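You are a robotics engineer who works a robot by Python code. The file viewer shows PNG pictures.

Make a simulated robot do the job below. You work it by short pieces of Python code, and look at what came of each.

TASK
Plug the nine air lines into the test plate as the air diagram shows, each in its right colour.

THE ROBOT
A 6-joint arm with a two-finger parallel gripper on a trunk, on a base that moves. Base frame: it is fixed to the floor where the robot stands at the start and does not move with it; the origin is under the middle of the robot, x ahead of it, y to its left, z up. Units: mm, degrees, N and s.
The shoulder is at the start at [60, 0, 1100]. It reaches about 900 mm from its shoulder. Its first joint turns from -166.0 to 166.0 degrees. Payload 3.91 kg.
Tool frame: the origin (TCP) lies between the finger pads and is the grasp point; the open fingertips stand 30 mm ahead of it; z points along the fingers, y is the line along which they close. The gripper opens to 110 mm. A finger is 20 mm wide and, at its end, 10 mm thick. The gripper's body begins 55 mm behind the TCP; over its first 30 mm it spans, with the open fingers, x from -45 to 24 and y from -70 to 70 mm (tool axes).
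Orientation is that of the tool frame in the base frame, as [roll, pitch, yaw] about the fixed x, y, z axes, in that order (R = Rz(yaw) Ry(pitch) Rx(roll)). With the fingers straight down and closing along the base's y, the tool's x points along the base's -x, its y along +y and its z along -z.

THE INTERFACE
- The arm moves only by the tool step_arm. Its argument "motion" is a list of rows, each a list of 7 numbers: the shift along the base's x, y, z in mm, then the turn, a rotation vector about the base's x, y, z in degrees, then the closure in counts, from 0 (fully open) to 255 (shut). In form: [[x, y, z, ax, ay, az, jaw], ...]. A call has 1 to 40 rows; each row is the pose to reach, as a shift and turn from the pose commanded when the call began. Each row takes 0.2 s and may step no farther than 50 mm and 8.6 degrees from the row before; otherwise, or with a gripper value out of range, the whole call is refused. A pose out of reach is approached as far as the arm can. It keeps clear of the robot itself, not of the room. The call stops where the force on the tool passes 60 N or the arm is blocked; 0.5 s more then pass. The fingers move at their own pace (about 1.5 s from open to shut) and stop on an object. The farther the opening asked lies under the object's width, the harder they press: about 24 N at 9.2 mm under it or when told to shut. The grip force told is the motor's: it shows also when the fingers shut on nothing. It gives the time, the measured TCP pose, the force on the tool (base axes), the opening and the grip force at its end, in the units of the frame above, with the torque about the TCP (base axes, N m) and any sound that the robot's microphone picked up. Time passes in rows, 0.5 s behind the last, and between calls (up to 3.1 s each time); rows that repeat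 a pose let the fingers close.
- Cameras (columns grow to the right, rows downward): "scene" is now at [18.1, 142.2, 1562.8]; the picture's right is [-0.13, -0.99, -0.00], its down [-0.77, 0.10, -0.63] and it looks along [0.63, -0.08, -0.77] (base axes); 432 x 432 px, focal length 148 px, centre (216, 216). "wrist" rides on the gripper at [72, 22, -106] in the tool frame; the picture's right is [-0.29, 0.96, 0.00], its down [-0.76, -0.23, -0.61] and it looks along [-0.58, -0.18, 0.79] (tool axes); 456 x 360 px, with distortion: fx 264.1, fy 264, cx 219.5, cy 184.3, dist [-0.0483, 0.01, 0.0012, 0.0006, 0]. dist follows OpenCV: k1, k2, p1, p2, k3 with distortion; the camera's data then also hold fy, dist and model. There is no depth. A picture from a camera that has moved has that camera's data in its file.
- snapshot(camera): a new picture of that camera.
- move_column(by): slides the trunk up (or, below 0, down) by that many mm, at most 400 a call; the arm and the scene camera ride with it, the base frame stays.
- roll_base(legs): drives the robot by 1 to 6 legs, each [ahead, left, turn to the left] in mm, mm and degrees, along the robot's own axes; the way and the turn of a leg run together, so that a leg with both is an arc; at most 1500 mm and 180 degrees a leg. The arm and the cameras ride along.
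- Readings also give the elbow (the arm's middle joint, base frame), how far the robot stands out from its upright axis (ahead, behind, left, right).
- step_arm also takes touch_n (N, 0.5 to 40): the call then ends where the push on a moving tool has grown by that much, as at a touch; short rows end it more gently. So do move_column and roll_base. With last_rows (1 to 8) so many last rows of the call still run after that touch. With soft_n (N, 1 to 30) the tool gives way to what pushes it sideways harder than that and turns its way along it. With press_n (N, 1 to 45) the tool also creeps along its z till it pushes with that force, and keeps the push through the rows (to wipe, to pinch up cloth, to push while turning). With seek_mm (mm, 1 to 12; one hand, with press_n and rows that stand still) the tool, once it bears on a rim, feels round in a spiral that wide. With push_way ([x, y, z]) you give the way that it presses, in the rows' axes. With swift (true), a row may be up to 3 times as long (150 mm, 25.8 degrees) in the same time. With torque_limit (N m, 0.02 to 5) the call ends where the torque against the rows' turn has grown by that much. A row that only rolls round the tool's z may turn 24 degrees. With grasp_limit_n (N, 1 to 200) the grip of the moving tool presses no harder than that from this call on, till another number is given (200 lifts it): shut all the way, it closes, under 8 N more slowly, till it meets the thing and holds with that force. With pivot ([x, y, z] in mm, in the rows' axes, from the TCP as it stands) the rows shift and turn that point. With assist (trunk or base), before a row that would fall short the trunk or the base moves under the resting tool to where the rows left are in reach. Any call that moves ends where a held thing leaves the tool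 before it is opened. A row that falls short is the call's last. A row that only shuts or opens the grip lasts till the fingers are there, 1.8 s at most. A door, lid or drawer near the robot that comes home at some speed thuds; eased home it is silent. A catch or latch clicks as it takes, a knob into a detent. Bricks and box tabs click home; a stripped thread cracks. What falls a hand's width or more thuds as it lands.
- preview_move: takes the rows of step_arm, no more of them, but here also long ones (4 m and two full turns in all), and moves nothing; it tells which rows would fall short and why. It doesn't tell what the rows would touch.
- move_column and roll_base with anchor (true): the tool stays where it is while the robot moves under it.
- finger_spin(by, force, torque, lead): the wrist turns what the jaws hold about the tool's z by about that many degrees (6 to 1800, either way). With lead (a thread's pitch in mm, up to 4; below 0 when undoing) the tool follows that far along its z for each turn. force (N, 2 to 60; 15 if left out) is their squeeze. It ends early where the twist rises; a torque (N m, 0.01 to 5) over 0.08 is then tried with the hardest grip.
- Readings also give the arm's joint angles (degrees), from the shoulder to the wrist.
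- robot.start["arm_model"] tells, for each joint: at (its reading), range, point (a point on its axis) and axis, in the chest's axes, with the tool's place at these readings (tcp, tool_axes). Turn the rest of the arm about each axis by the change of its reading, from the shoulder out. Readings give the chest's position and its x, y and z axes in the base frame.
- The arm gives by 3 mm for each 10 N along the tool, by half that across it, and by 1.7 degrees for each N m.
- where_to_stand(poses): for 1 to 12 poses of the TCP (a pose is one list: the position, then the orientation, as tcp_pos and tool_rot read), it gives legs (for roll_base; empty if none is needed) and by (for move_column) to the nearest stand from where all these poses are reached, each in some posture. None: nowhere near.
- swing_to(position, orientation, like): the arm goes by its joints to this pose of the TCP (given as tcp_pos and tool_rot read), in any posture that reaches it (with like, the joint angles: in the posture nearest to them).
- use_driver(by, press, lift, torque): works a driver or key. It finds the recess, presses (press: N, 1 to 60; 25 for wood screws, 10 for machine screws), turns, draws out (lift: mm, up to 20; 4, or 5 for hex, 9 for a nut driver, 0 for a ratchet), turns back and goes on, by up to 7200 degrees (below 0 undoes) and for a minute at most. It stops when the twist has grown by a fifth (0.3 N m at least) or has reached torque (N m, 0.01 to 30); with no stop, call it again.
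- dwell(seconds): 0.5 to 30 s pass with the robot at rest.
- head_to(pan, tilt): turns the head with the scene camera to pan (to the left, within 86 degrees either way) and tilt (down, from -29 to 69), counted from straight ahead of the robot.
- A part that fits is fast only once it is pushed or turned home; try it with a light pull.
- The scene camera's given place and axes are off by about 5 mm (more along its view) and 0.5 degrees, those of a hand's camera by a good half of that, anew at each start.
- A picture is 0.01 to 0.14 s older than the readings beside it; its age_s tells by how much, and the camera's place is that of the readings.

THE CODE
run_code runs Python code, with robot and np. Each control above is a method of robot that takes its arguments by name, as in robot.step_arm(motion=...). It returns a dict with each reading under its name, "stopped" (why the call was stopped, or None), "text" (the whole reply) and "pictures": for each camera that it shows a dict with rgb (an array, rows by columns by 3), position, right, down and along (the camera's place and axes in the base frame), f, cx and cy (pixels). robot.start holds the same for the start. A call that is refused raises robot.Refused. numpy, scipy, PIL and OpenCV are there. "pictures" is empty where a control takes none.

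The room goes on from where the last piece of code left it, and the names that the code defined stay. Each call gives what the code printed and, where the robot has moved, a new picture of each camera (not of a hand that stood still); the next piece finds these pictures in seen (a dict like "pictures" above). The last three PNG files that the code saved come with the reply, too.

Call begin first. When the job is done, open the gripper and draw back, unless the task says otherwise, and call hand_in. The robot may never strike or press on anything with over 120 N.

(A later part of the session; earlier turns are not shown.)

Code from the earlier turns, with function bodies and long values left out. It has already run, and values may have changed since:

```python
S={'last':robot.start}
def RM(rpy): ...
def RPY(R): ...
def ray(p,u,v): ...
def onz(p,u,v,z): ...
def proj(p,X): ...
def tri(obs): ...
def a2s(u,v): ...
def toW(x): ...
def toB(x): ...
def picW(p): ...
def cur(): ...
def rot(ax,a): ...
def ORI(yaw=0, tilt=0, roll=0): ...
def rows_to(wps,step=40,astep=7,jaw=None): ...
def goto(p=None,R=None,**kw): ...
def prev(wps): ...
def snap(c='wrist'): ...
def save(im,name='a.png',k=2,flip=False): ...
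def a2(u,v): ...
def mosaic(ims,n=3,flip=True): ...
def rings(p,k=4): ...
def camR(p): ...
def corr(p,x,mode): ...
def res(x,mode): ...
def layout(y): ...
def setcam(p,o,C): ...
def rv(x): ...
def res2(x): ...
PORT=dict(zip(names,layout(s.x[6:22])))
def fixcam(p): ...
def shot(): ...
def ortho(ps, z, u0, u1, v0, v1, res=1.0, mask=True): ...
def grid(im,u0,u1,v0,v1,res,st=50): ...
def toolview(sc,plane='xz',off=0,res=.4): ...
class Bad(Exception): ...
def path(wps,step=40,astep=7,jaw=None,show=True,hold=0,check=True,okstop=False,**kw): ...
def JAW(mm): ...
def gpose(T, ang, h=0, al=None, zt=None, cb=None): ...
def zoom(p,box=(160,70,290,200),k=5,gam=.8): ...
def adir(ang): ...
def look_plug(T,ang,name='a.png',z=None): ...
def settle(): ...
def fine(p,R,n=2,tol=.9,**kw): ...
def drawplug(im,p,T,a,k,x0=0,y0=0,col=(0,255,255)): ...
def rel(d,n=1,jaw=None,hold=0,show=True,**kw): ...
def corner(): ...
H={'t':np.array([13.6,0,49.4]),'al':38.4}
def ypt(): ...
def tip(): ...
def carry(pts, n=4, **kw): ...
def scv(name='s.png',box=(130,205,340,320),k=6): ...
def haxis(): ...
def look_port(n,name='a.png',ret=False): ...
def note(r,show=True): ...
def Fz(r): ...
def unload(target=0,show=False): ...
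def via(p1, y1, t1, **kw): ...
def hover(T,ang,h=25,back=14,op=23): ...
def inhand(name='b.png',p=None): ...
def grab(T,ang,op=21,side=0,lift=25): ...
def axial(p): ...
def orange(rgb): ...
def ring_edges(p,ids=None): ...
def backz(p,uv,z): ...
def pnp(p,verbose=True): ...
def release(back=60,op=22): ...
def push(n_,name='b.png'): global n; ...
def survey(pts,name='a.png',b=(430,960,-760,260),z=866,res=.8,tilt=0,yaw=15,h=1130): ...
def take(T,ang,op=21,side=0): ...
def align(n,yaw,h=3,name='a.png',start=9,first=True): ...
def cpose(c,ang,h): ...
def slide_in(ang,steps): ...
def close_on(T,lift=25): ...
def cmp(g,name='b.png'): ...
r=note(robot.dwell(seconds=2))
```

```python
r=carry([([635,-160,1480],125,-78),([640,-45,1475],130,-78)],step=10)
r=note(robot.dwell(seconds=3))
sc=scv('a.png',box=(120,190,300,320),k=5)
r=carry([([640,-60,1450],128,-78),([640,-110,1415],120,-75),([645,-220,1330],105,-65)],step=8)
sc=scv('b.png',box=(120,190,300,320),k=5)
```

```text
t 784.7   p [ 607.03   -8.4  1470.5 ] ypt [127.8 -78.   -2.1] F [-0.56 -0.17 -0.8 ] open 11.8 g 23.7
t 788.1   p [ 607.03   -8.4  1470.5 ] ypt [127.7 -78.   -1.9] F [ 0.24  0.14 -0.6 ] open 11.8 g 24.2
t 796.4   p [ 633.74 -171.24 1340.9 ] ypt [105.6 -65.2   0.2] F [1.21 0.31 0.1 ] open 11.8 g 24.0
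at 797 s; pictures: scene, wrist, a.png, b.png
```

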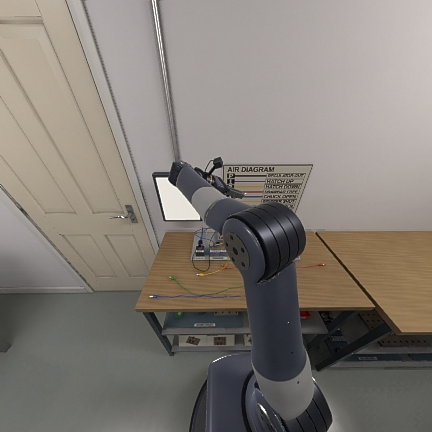

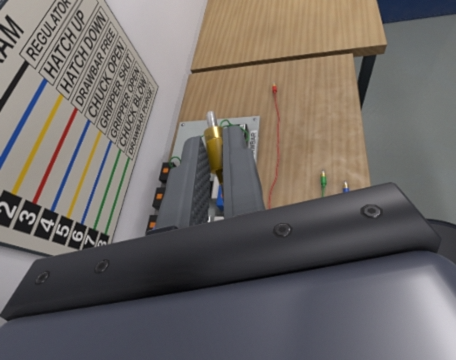

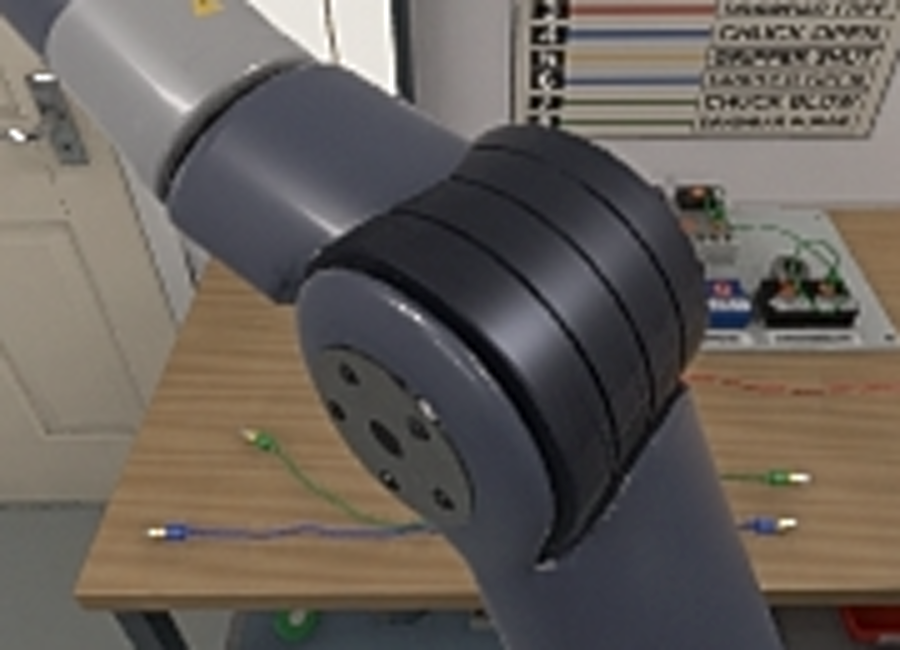

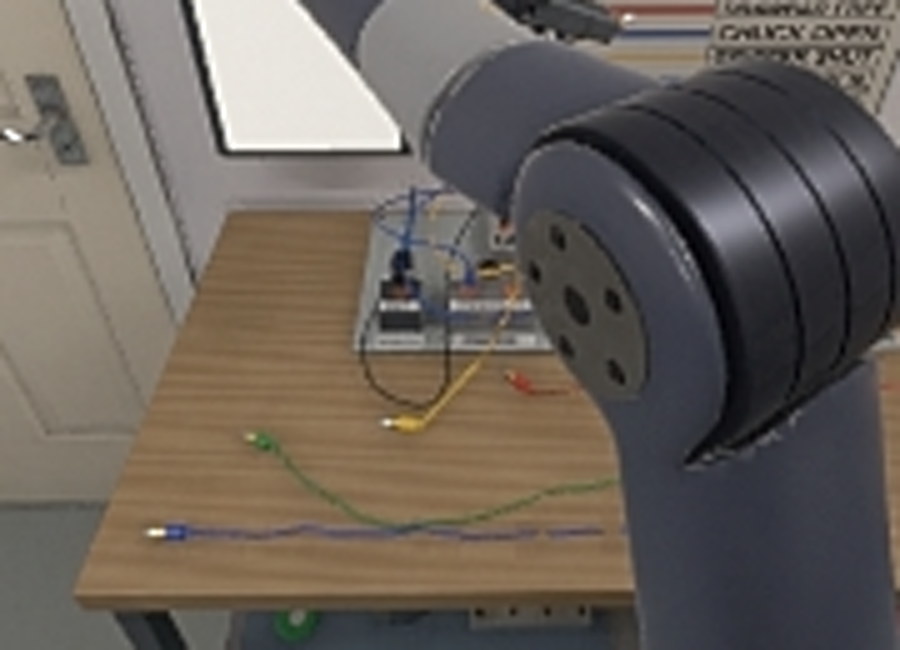

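```python
r=carry([([650,-400,1200],92,-52),([660,-480,1100],80,-10),([780,-360,1080],60,38),(PORT['5']+[0,0,50],50,38)],step=20)
e=align('5',50)
```

```text
t 808.0   p [ 853.45 -330.75 1016.4 ] ypt [51.1 38.2  0.2] F [-0.41 -0.41 -0.4 ] open 11.8 g 23.9
t 808.8   p [ 864.39 -325.9   999.6 ] ypt [50.  37.9 -0.5] F [-0.02  0.32 -0.6 ] open 11.8 g 24.6
pnp [('P', 40), ('1', 27), ('2', 39), ('3', 48), ('4', 48), ('5', 48), ('6', 48), ('7', 48)] [-0.03  0.04 -0.18] med res 0.23 tip-port [ 1.8  -0.98  9.77] axis [-0. -0. -1.]
pnp [('P', 40), ('1', 28), ('2', 39), ('3', 48), ('4', 46), ('5', 48), ('6', 48), ('7', 48)] [-0.67 -0.03 -0.4 ] med res 0.25 tip-port [0.36 0.24 2.15] axis [-0. -0. -1.]
at 813 s; pictures: scene, wrist, a.png
```

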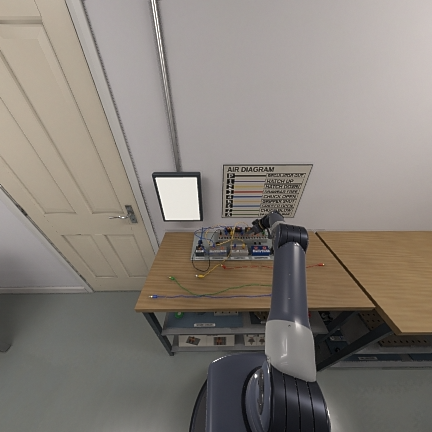

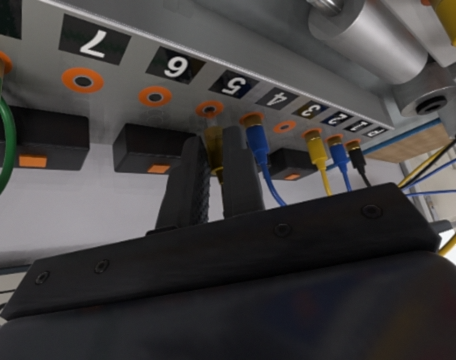

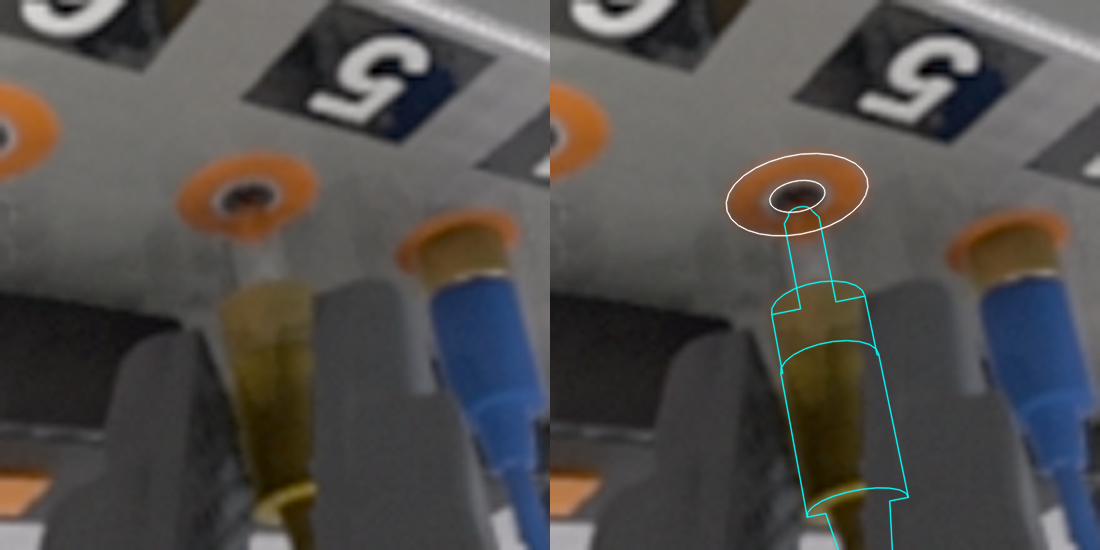

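```python
push('5',None)
release()
r=via([720,-370,1170],0,10,show=False)
r=via([590,-130,1130],-80,-40,show=False)
T,ang=(595,5),92
hover(T,ang,35,back=45,op=40)
p=look_plug(T,ang,z=867.5)
```

```text
pnp [('P', 40), ('1', 28), ('2', 39), ('3', 48), ('4', 46), ('5', 48), ('6', 48), ('7', 48)] [-0.67 -0.02 -0.4 ] med res 0.25 tip-port [0.36 0.24 2.15] axis [-0. -0. -1.]
   >> heard: snap
-1.7:-0(-0,-0) 1.2:-0(-0,-0) 3.7:2(0,-2) 3.8:3(-0,-2) 5.8:3(0,-1) 6.9:4(-1,-1) 7.3:7(-2,-1) 7.5:8(-1,-1) 7.5:9(-1,-1) 9.4:12(0,-0) 9.8:14(0,1) 11.7:10(-1,-0) 12.8:14(-2,-1) SNAP
pnp [('P', 34), ('1', 28), ('2', 39), ('3', 48), ('4', 40), ('5', 30), ('6', 48), ('7', 48), ('DOWN', 18)] [-0.02  0.26 -0.85] med res 0.31 tip-port [  0.15  -0.09 -12.97] axis [ 0.01  0.01 -1.  ]
pull -6.9 depth 12.8
t 832.6   p [ 842.47 -355.19  986.7 ] ypt [50.  37.5  0.3] F [-0.63  0.37  0.4 ] open 21.6 g 0.2
t 841.0   p [598.16 -87.35 923.  ] ypt [-87.9 -51.9   0.1] F [0.34 0.53 1.1 ] open 39.6 g 0.0
at 841 s; pictures: scene, wrist, a.png
```

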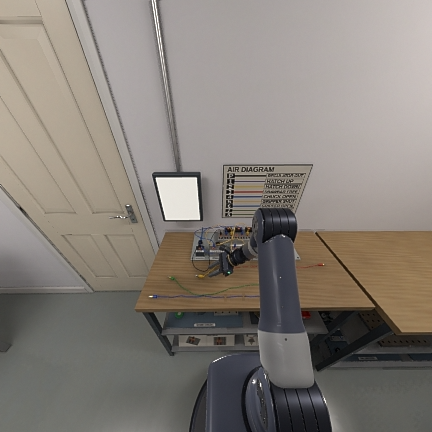

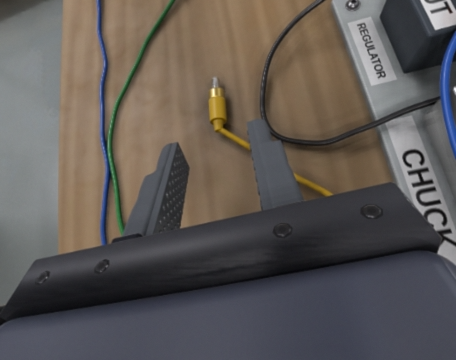

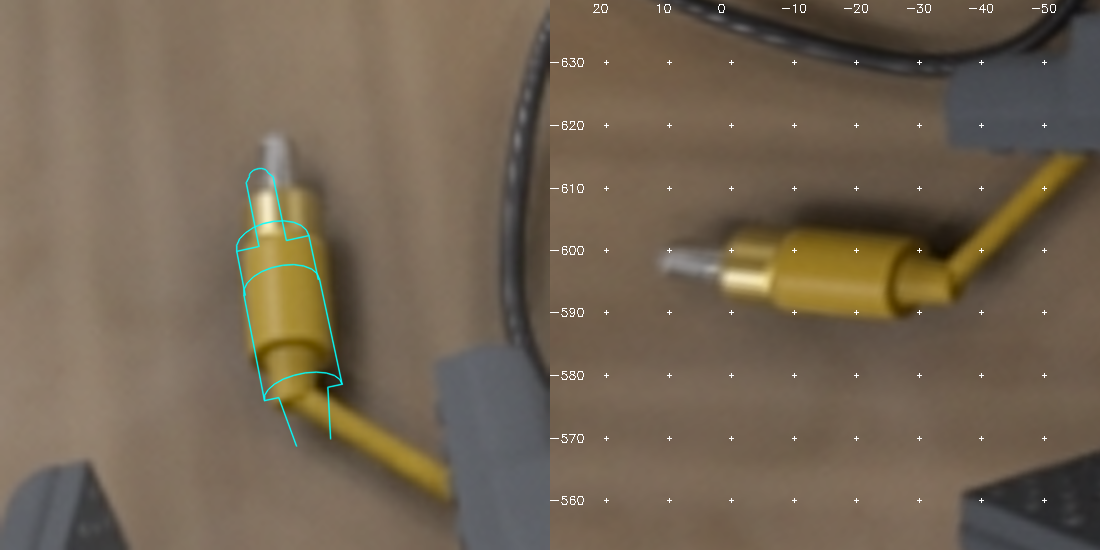

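```python
def descend(T,ang,op=24):
    pp,R=gpose(T,ang,12); fine(pp,R,jaw=JAW(op),n=2,tol=.9)
    rel([0,0,-6],2,show=False,touch_n=3,hold=1)
    if not S['last']['stopped']: rel([0,0,-11],11,touch_n=3,show=False)
    print('corner',corner()); rel([0,0,1.5],1,show=False,hold=1)
    return look_plug(T,ang,z=867.5)
T,ang=(598.3,11.5),87
p=descend(T,ang)
```

```text
t 842.6   p [595.15 -33.95 899.5 ] ypt [-93.4 -52.1  -0.3] F [-0.22 -0.46 -0.3 ] open 23.6 g 0.0
corner [596.23 -17.32 860.68]
at 846 s; pictures: scene, wrist, a.png
```

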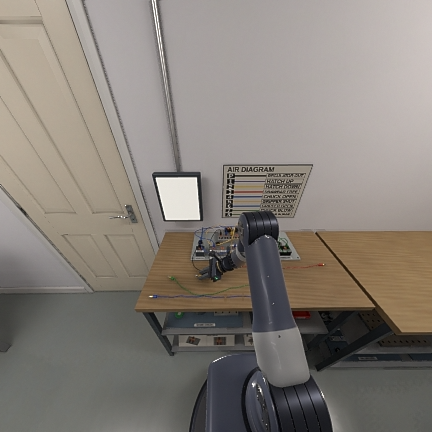

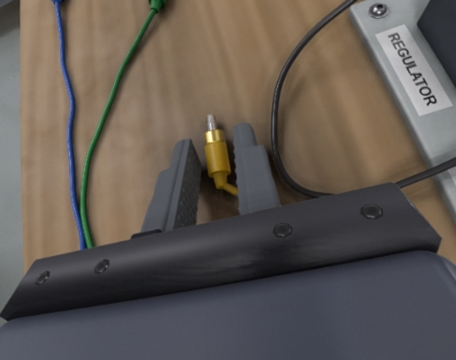

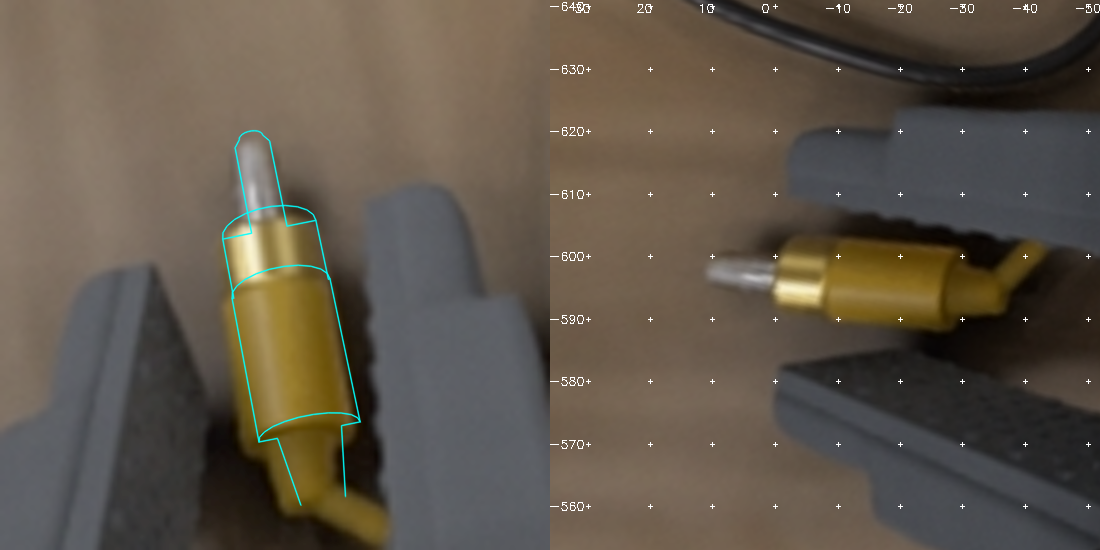

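```python
rel([0,-2,0],1,show=False,hold=1)
g=close_on((597.7,11))
r=carry([([600,0,970],-90,-40),([630,-100,1110],-55,10),([720,-290,1210],-10,38),([775,-410,1200],15,38)])
r=carry([([780,-420,1020],20,38)]); v2=shot()
r=carry([(PORT['SHUT']+[0,0,40],20,38)]); v3=shot()
save(mosaic([v2,v3],2),'c.png',1.2)
e=align('SHUT',20)
```

```text
touch True [596.58 -20.4  859.28]
t 849.4   p [595.52 -37.76 886.1 ] ypt [-92.3 -52.    0.2] F [-0.17 -0.27 -0.3 ] open 11.7 g 23.8
collar edge at 19.5
{'t': array([14.98,  0.4 , 50.93]), 'al': 38.00654690367866}
t 858.6   p [ 758.34 -412.8  1249.8 ] ypt [14.9 37.9  0.6] F [ 0.24  0.14 -0.1 ] open 11.7 g 23.9
t 861.6   p [ 759.72 -428.42 1070.  ] ypt [19.6 37.9  0.1] F [-0.15 -0.99  0.6 ] open 11.7 g 23.9
t 862.9   p [ 746.78 -405.52  993.9 ] ypt [20.  37.9 -0. ] F [ 0.68  0.65 -0.2 ] open 11.7 g 23.6
pnp [('4', 39), ('5', 35), ('8', 21), ('UP', 26), ('DOWN', 40), ('GOPEN', 48), ('SHUT', 38), ('FREE', 48)] [ 0.32  0.36 -0.19] med res 0.28 tip-port [-0.78  0.83  8.72] axis [-0.  0. -1.]
pnp [('3', 41), ('4', 36), ('5', 34), ('UP', 23), ('DOWN', 40), ('GOPEN', 48), ('SHUT', 35), ('FREE', 48)] [-0.23 -0.3  -0.08] med res 0.29 tip-port [ 1.23 -0.8   2.96] axis [-0.  0. -1.]
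pnp [('3', 39), ('4', 39), ('5', 36), ('UP', 23), ('DOWN', 40), ('GOPEN', 48), ('SHUT', 34), ('FREE', 48)] [-0.53 -0.29 -0.54] med res 0.29 tip-port [1.18 0.15 2.15] axis [-0.  0. -1.]
pnp [('3', 39), ('4', 38), ('5', 35), ('UP', 24), ('DOWN', 40), ('GOPEN', 48), ('SHUT', 33), ('FREE', 48)] [ 0.02 -0.85 -0.61] med res 0.3 tip-port [0.05 0.11 2.4 ] axis [-0.  0. -1.]
at 870 s; pictures: scene, wrist, c.png, a.png
```

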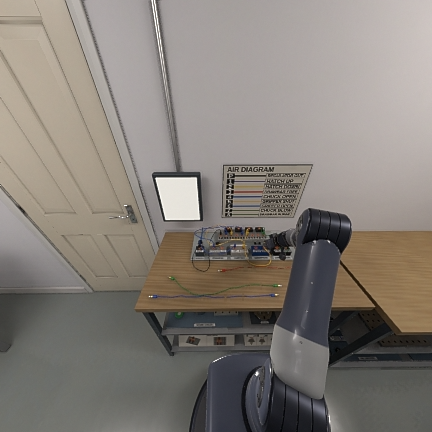

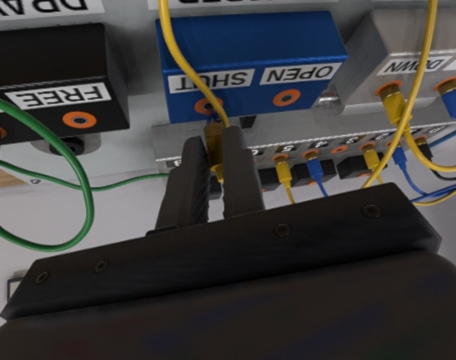

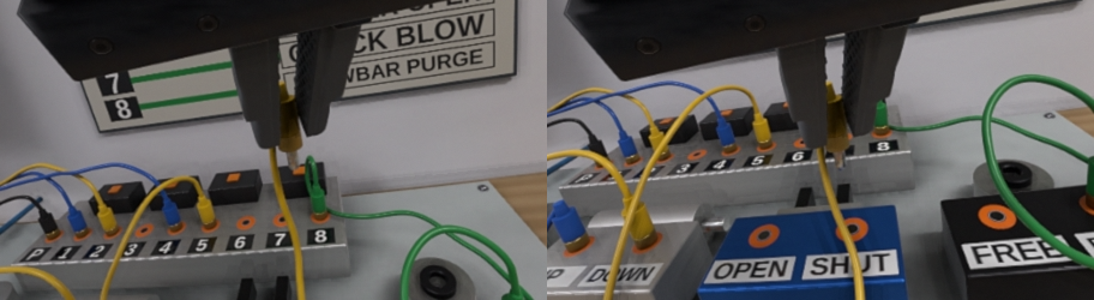

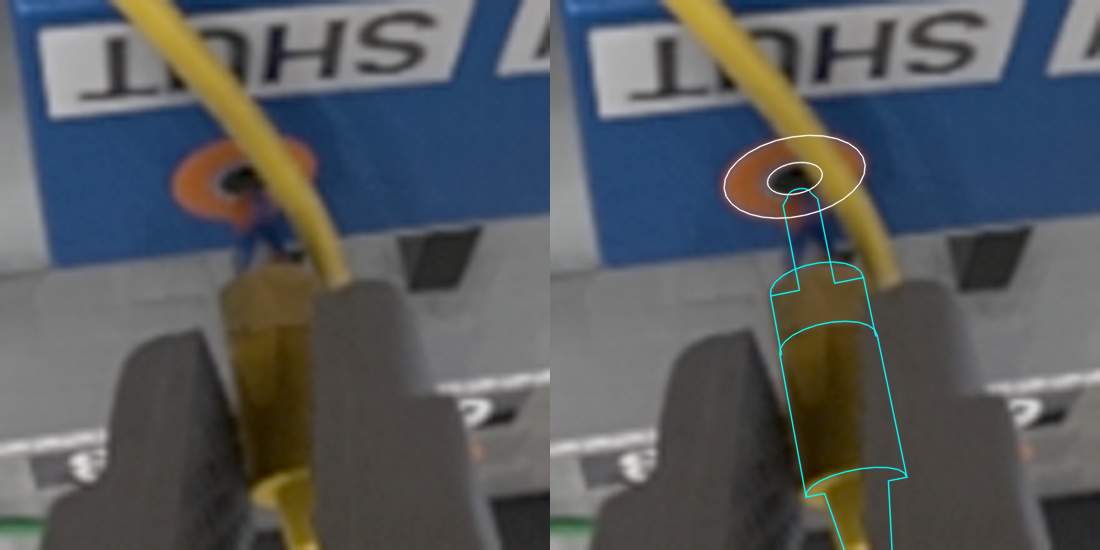

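```python
H['t']=H['t']-.6*haxis()
P_=PORT['SHUT']
r=carry([(P_+[0,0,2.5],45,38),(P_+[-5,38,2.5],45,38),(P_+[0,0,4],45,38)],step=8,touch_n=4)
e=align('SHUT',45,first=False)
```

```text
t 874.8   p [ 752.71 -412.19  958.  ] ypt [45.  38.1 -0.2] F [-0.9   0.13 -0.1 ] open 11.7 g 24.4
pnp [('7', 40), ('8', 36), ('UP', 18), ('DOWN', 39), ('GOPEN', 48), ('SHUT', 48), ('FREE', 34)] [-0.32  0.18 -0.7 ] med res 0.32 tip-port [ 1.37 -0.61  4.66] axis [ 0.  0. -1.]
pnp [('7', 32), ('8', 38), ('UP', 19), ('DOWN', 39), ('GOPEN', 48), ('SHUT', 48), ('FREE', 35)] [ 0.7   0.64 -0.13] med res 0.29 tip-port [ 0.38 -0.05  2.91] axis [ 0. -0. -1.]
at 877 s; pictures: scene, wrist, a.png
```

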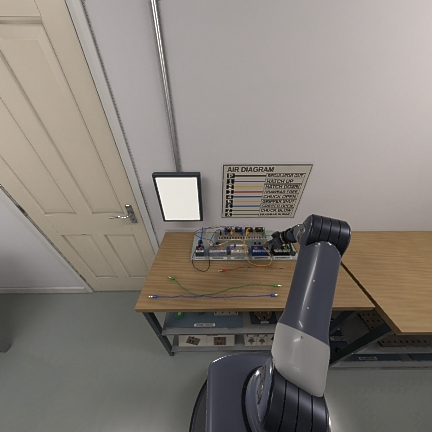

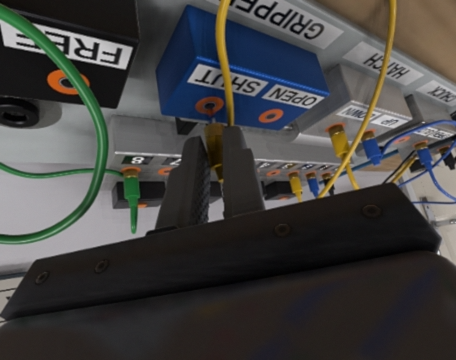

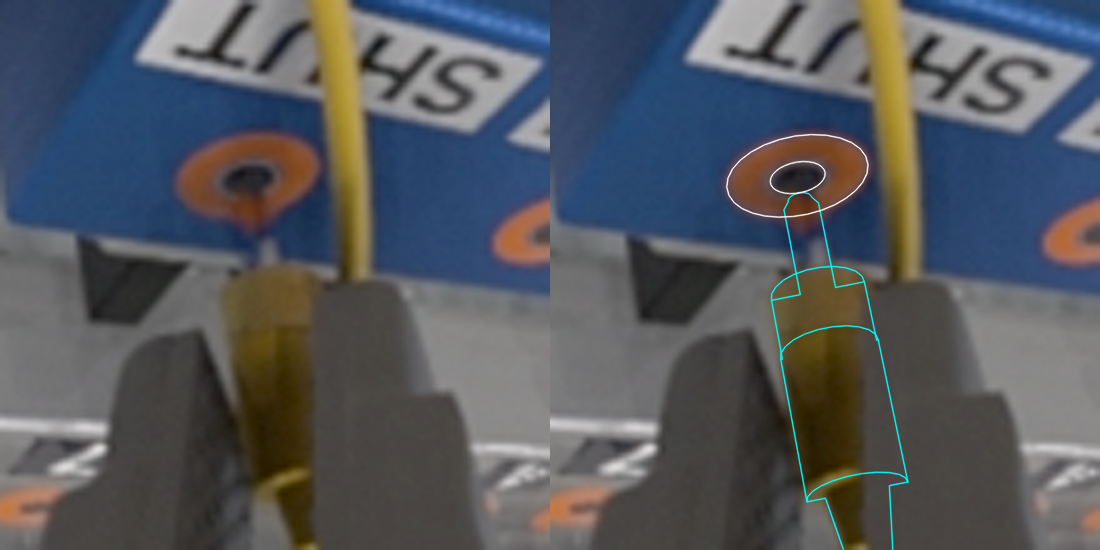

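```python
push('SHUT','a.png')
release()
via([640,-440,1150],15,10,show=False)
V=survey([(690,-380),(690,-150),(520,-400),(520,20)],'c.png',tilt=0,h=1150); save(V[0]['rgb'][:250],'b.png',2.2,True)
```

```text
pnp [('7', 31), ('8', 37), ('UP', 19), ('DOWN', 39), ('GOPEN', 48), ('SHUT', 48), ('FREE', 35)] [ 0.68  0.64 -0.15] med res 0.29 tip-port [ 0.39 -0.04  2.91] axis [ 0. -0. -1.]
   >> heard: snap
-1.5:-0(-0,-0) -0.7:0(-0,-0) 0.0:1(0,-1) 3.1:1(1,0) 2.2:2(0,1) 3.2:5(-0,-1) 5.9:4(1,0) 6.2:6(-2,-1) 6.4:9(-1,1) 7.8:11(-0,2) 7.3:12(-1,1) 11.1:10(-0,1) 11.2:10(-1,-1) 11.3:13(-0,1) SNAP
pnp [('7', 17), ('8', 39), ('UP', 31), ('DOWN', 39), ('GOPEN', 48), ('SHUT', 38), ('FREE', 34)] [ 0.18  0.4  -1.02] med res 0.35 tip-port [ -0.09  -0.47 -12.74] axis [ 0.01  0.01 -1.  ]
pull -5.0 depth 12.7
t 897.1   p [ 724.92 -438.23  988.2 ] ypt [45.  37.9 -0.1] F [ 0.19 -0.05  0.4 ] open 21.5 g 0.0
at 911 s; pictures: scene, wrist, a.png, c.png, b.png
```

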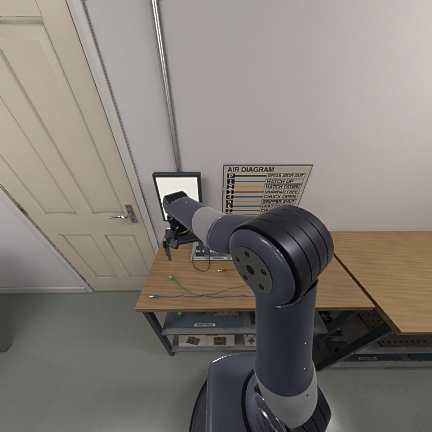

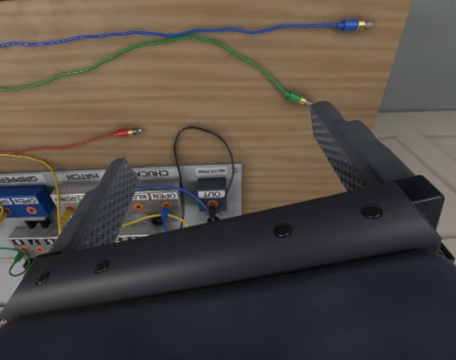

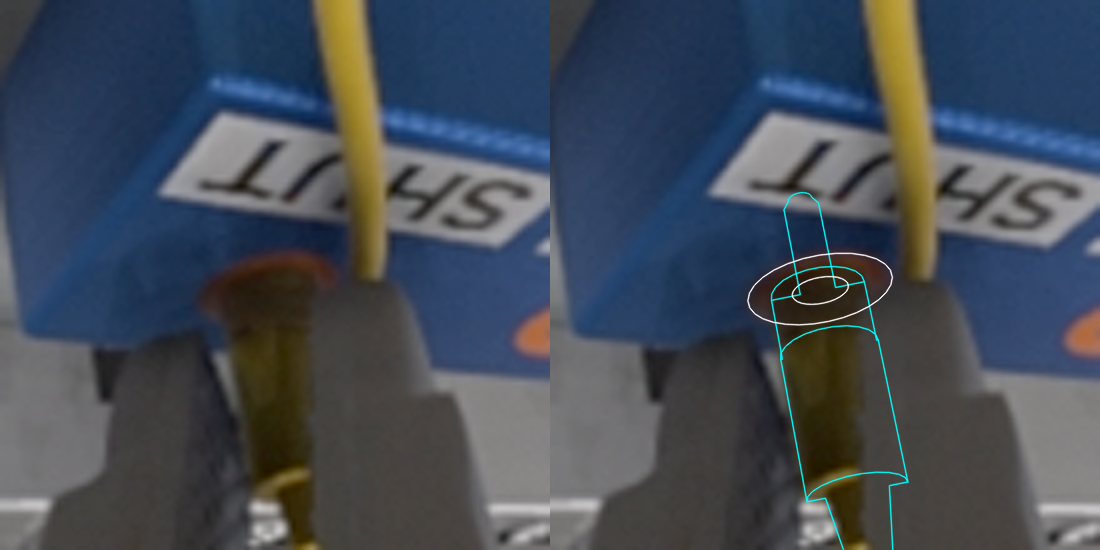

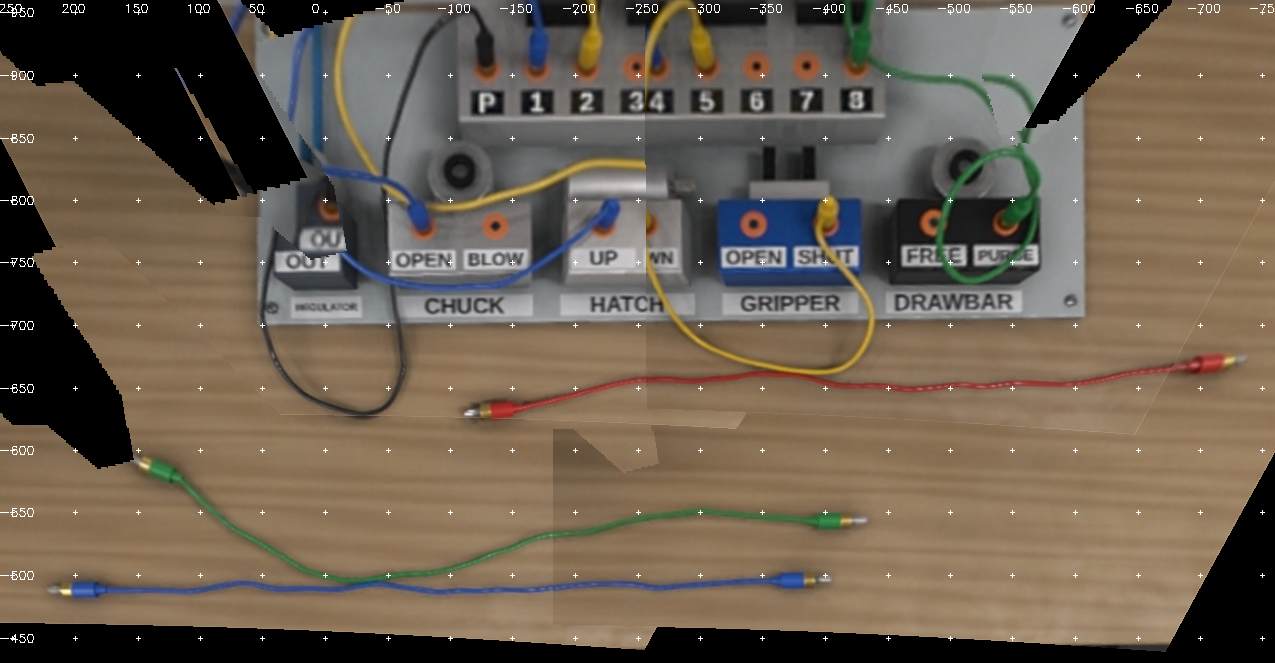

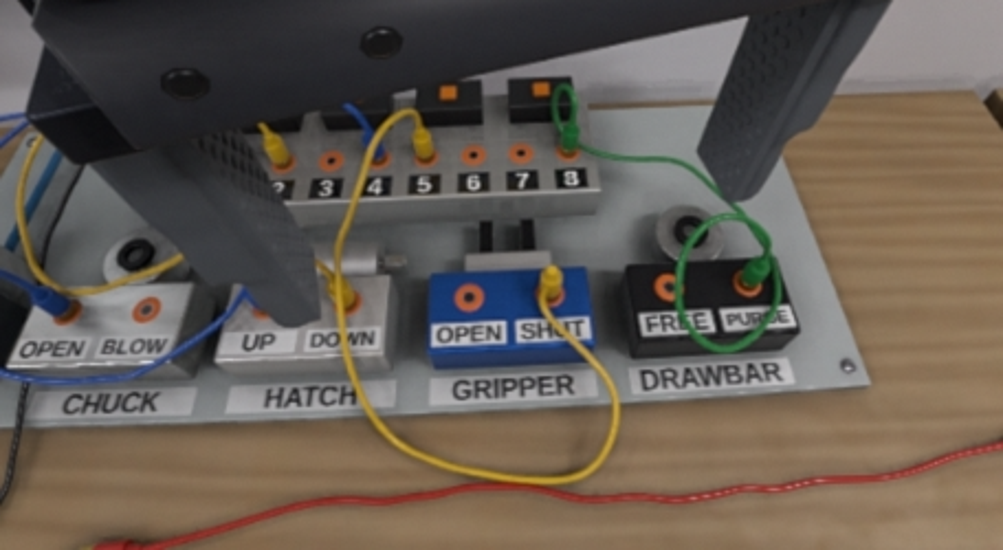

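```python
via([520,-250,1120],60,-20,show=False,jaw=JAW(23))
T,ang=(497,-403),-88
hover(T,ang,20)
p=look_plug(T,ang,z=867.5)
```

```text
t 916.3   p [ 494.74 -339.62  907.8 ] ypt [ 91.8 -51.9  -0.5] F [ 0.51 -0.03 -0.2 ] open 23.4 g 0.0
at 916 s; pictures: scene, wrist, a.png
```

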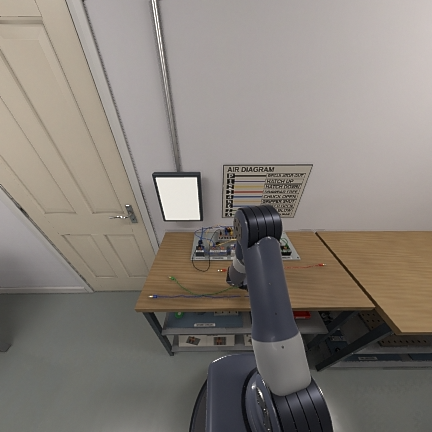

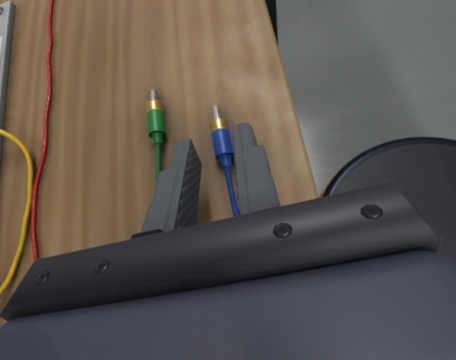

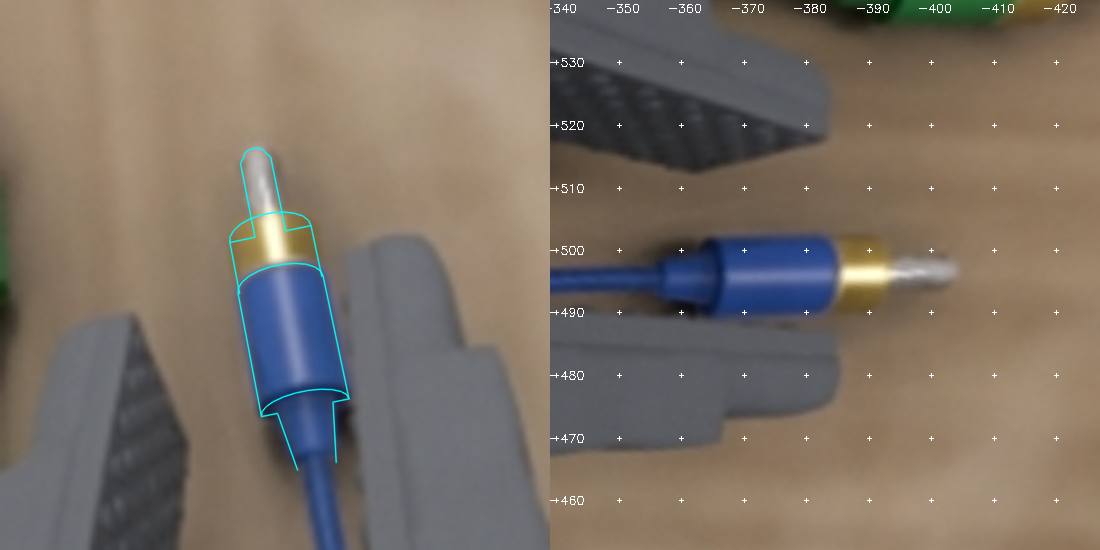

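```python
g=take((496.7,-403.7),-88.5,22)
H['t'][1]=.15
r=carry([([487,-785,910],90,-52)],step=15)
sc=scv('b.png')
r=carry([([500,-700,1080],90,-40),([620,-540,1160],75,0),([790,-400,1090],60,38),(PORT['6']+[0,0,50],48,38)],step=20)
e=align('6',48)
```

```text
t 917.7   p [ 496.02 -356.46  899.8 ] ypt [ 91.5 -52.   -0.4] F [-0.37 -1.04  0.  ] open 21.5 g 0.1
touch True corner [ 496.46 -376.04  860.41]
t 922.2   p [ 495.61 -357.28  887.5 ] ypt [ 91.6 -52.2  -0.3] F [-0.19  0.46  0.2 ] open 11.4 g 23.3
H {'t': array([13.08,  0.2 , 48.65]), 'al': np.float64(37.80342587117447)}
t 923.8   p [ 494.66 -357.77  914.  ] ypt [ 91.6 -52.2  -0.3] F [-0.6   0.46 -0.5 ] open 11.4 g 24.2
collar edge at 21.2
{'t': array([12.96,  0.4 , 48.5 ]), 'al': 37.80342587117447}
t 930.2   p [ 487.6  -737.28  926.  ] ypt [ 89.5 -51.7  -0.5] F [ 0.12  0.48 -0.2 ] open 11.4 g 24.0
t 938.4   p [ 808.25 -401.99 1092.  ] ypt [56.  37.8  0.3] F [ 0.87 -0.63  0.5 ] open 11.4 g 24.3
t 940.3   p [ 865.34 -360.2  1001.  ] ypt [47.9 38.1 -0. ] F [-0.34  0.29 -1.3 ] open 11.4 g 24.0
pnp [('1', 24), ('2', 40), ('3', 48), ('4', 46), ('5', 40), ('6', 47), ('7', 48), ('8', 37)] [-0.74  0.34  0.43] med res 0.24 tip-port [-0.46 -1.29  8.46] axis [ 0. -0. -1.]
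pnp [('1', 24), ('2', 40), ('3', 48), ('4', 43), ('5', 40), ('6', 48), ('7', 48), ('8', 38)] [-0.26 -0.27 -0.29] med res 0.25 tip-port [ 0.38 -0.17  3.51] axis [ 0. -0. -1.]
at 946 s; pictures: scene, wrist, b.png, a.png
```

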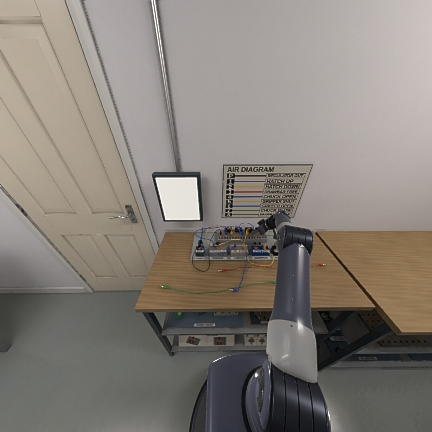

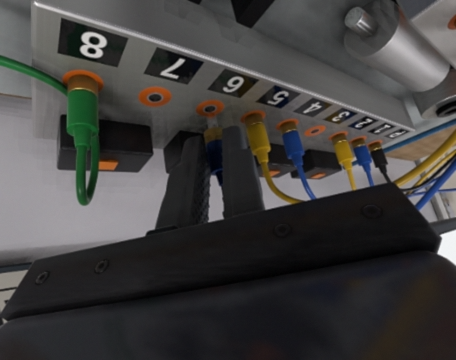

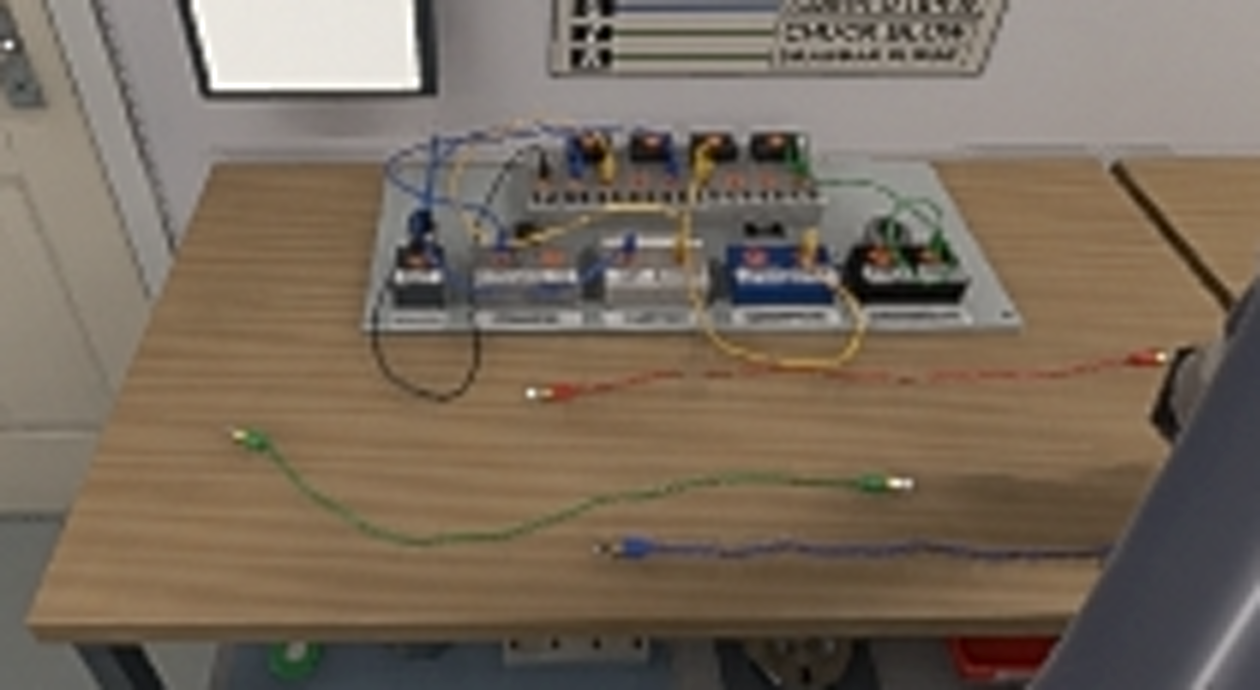

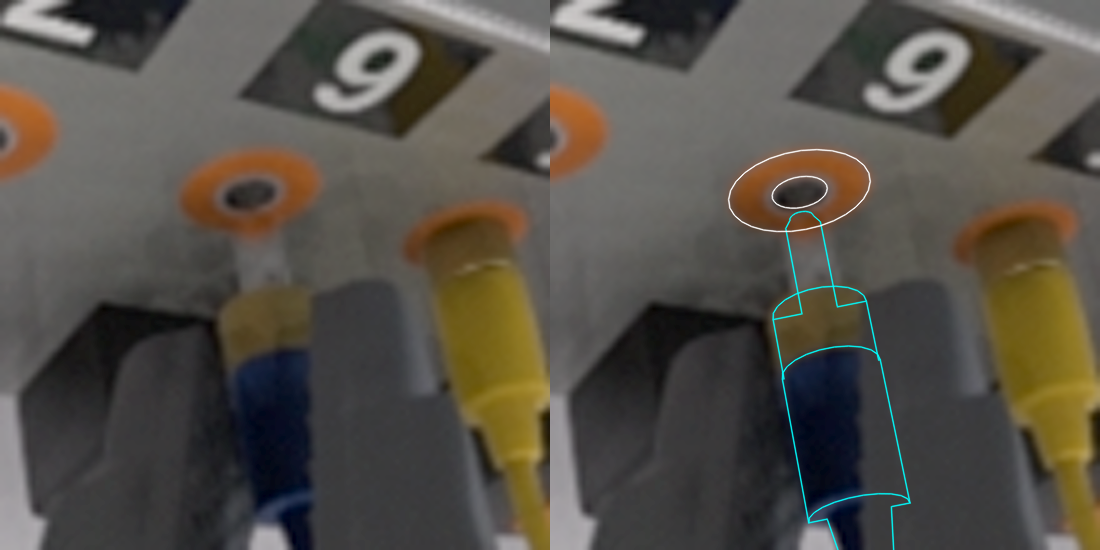

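```python
push('6',None)
release()
r=via([720,-410,1170],0,10,show=False)
r=via([520,-330,1130],-80,-40,show=False)
T,ang=(495,-160),92
hover(T,ang,40,back=50,op=45)
p=look_plug(T,ang,z=867.5)
```

```text
pnp [('1', 24), ('2', 40), ('3', 48), ('4', 43), ('5', 40), ('6', 48), ('7', 48), ('8', 39)] [-0.27 -0.29 -0.28] med res 0.25 tip-port [ 0.36 -0.18  3.52] axis [ 0. -0. -1.]
   >> heard: snap
-1.7:-1(0,-0) 0.2:-1(-0,-0) 2.0:0(-0,-0) 2.5:3(-3,-2) 3.4:3(-1,-0) 4.8:5(-1,-0) 6.1:3(-0,-0) 6.1:5(1,0) 7.2:8(-1,-1) 7.3:8(-2,0) 8.0:12(-2,0) 11.7:11(-2,0) 11.9:11(-2,0) 11.9:12(-0,-1) 11.9:14(-1,1) SNAP
pnp [('1', 24), ('2', 38), ('3', 42), ('4', 40), ('5', 39), ('6', 37), ('7', 48), ('8', 48)] [ 0.23 -0.06 -0.51] med res 0.25 tip-port [  0.52   0.12 -13.05] axis [ 0.02  0.01 -1.  ]
pull -4.3 depth 11.9
t 966.8   p [ 840.16 -387.73  985.9 ] ypt [48.3 37.9 -0.5] F [-0.53  0.34  0.3 ] open 21.5 g 0.0
t 975.8   p [ 499.54 -257.26  927.2 ] ypt [-88.4 -52.2  -0.4] F [ 0.9  0.7 -0.3] open 45.7 g 0.1
at 976 s; pictures: scene, wrist, a.png
```

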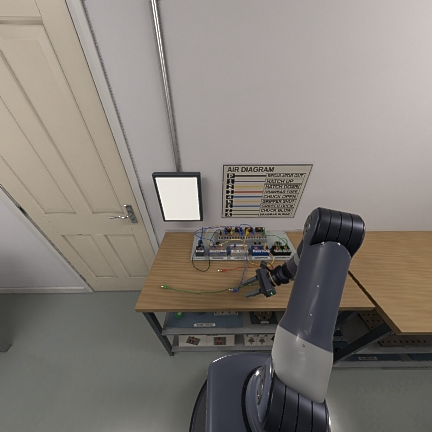

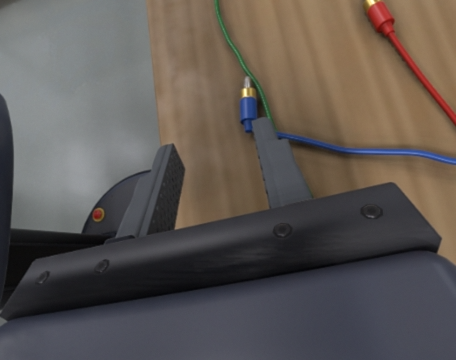

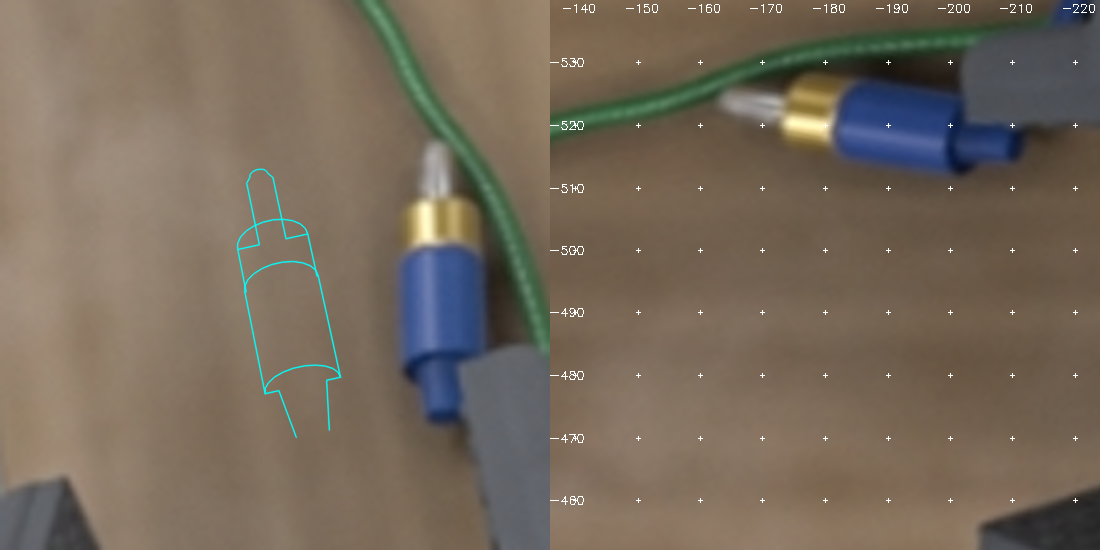

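```python
T,ang=(524.5,-163),83
slide_in(ang,[((503,-141),6),((527,-145),30),((524,-170),30),((521,-193),28)])
p=look_plug(T,ang,z=867.5)
```

```text
t 977.8   p [ 502.03 -157.17  899.9 ] ypt [-96.7 -51.9   0.3] F [-0.08 -0.7  -0.4 ] open 7.2 g 0.1
touch [ 503.84 -141.53  860.58]
t 983.5   p [ 525.5  -160.68  887.9 ] ypt [-96.7 -52.    0.2] F [0.49 0.29 0.5 ] open 30.0 g 0.1
t 985.1   p [ 522.84 -184.87  885.7 ] ypt [-96.7 -52.    0.2] F [-1.04 -0.04  0.2 ] open 30.0 g 0.1
t 986.6   p [ 520.01 -208.5   887.5 ] ypt [-96.6 -52.    0.1] F [-0.26  0.58  1.8 ] open 28.2 g 0.0
at 988 s; pictures: scene, wrist, a.png
```

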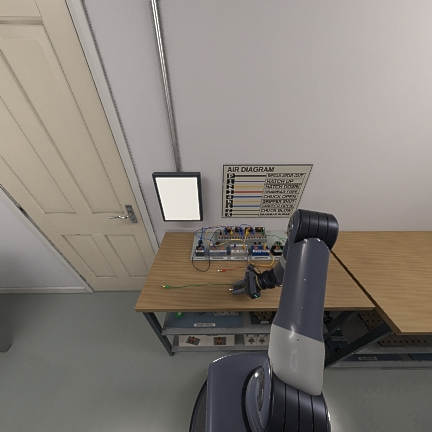

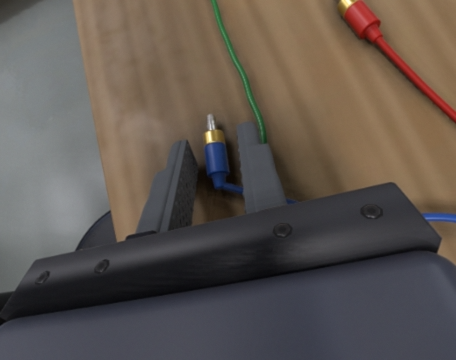

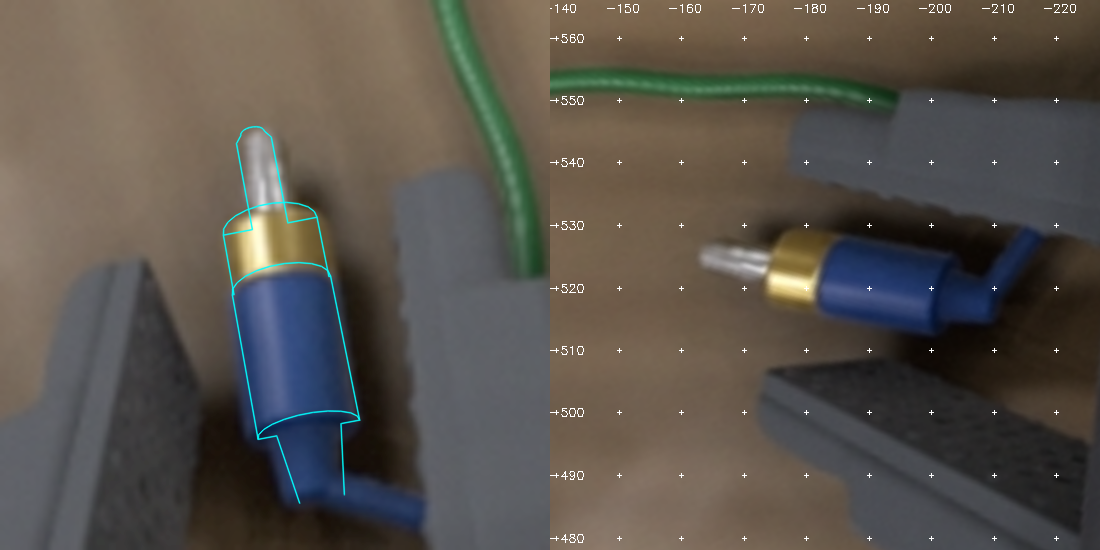

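```python
rel([0,0,1.5],1,show=False,hold=1)
g=close_on((525,-163))
r=carry([([530,-170,970],-90,-40),([600,-220,1100],-50,10),([700,-300,1190],0,38),([765,-335,1180],25,38)])
r=carry([([768,-335,1020],30,38)]); v2=shot()
r=carry([(PORT['GOPEN']+[0,0,40],30,38)]); v3=shot()
save(mosaic([v2,v3],2),'c.png',1.2)
e=align('GOPEN',30)
```

```text
touch True [ 522.28 -191.59  861.45]
t 993.6   p [ 519.46 -208.26  888.3 ] ypt [-96.8 -52.    0.1] F [-0.53  0.75 -0.2 ] open 11.5 g 23.7
collar edge at 22.4
{'t': array([11.98,  0.4 , 47.07]), 'al': 38.02167279177332}
t 1001.3   p [ 746.58 -343.55 1225.1 ] ypt [25.  38.   0.2] F [-1.11  0.9   0.2 ] open 11.5 g 24.2
t 1003.1   p [ 751.59 -344.93 1064.  ] ypt [30.1 37.6 -0.1] F [ 0.    0.41 -0.1 ] open 11.5 g 24.4
t 1004.4   p [ 750.62 -354.8   988.5 ] ypt [30.  38.3  0.2] F [0.34 0.12 0.  ] open 11.5 g 24.3
pnp [('2', 30), ('3', 42), ('7', 48), ('8', 39), ('BLOW', 38), ('UP', 40), ('DOWN', 38), ('GOPEN', 48), ('SHUT', 28)] [1.11 0.63 0.41] med res 0.36 tip-port [-1.06 -0.35  8.33] axis [ 0. -0. -1.]
pnp [('2', 30), ('3', 39), ('7', 48), ('8', 40), ('BLOW', 37), ('UP', 40), ('DOWN', 39), ('GOPEN', 47), ('SHUT', 27)] [-0.06  0.35 -0.63] med res 0.32 tip-port [-0.14 -0.23  3.45] axis [ 0. -0. -1.]
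at 1009 s; pictures: scene, wrist, c.png, a.png
```

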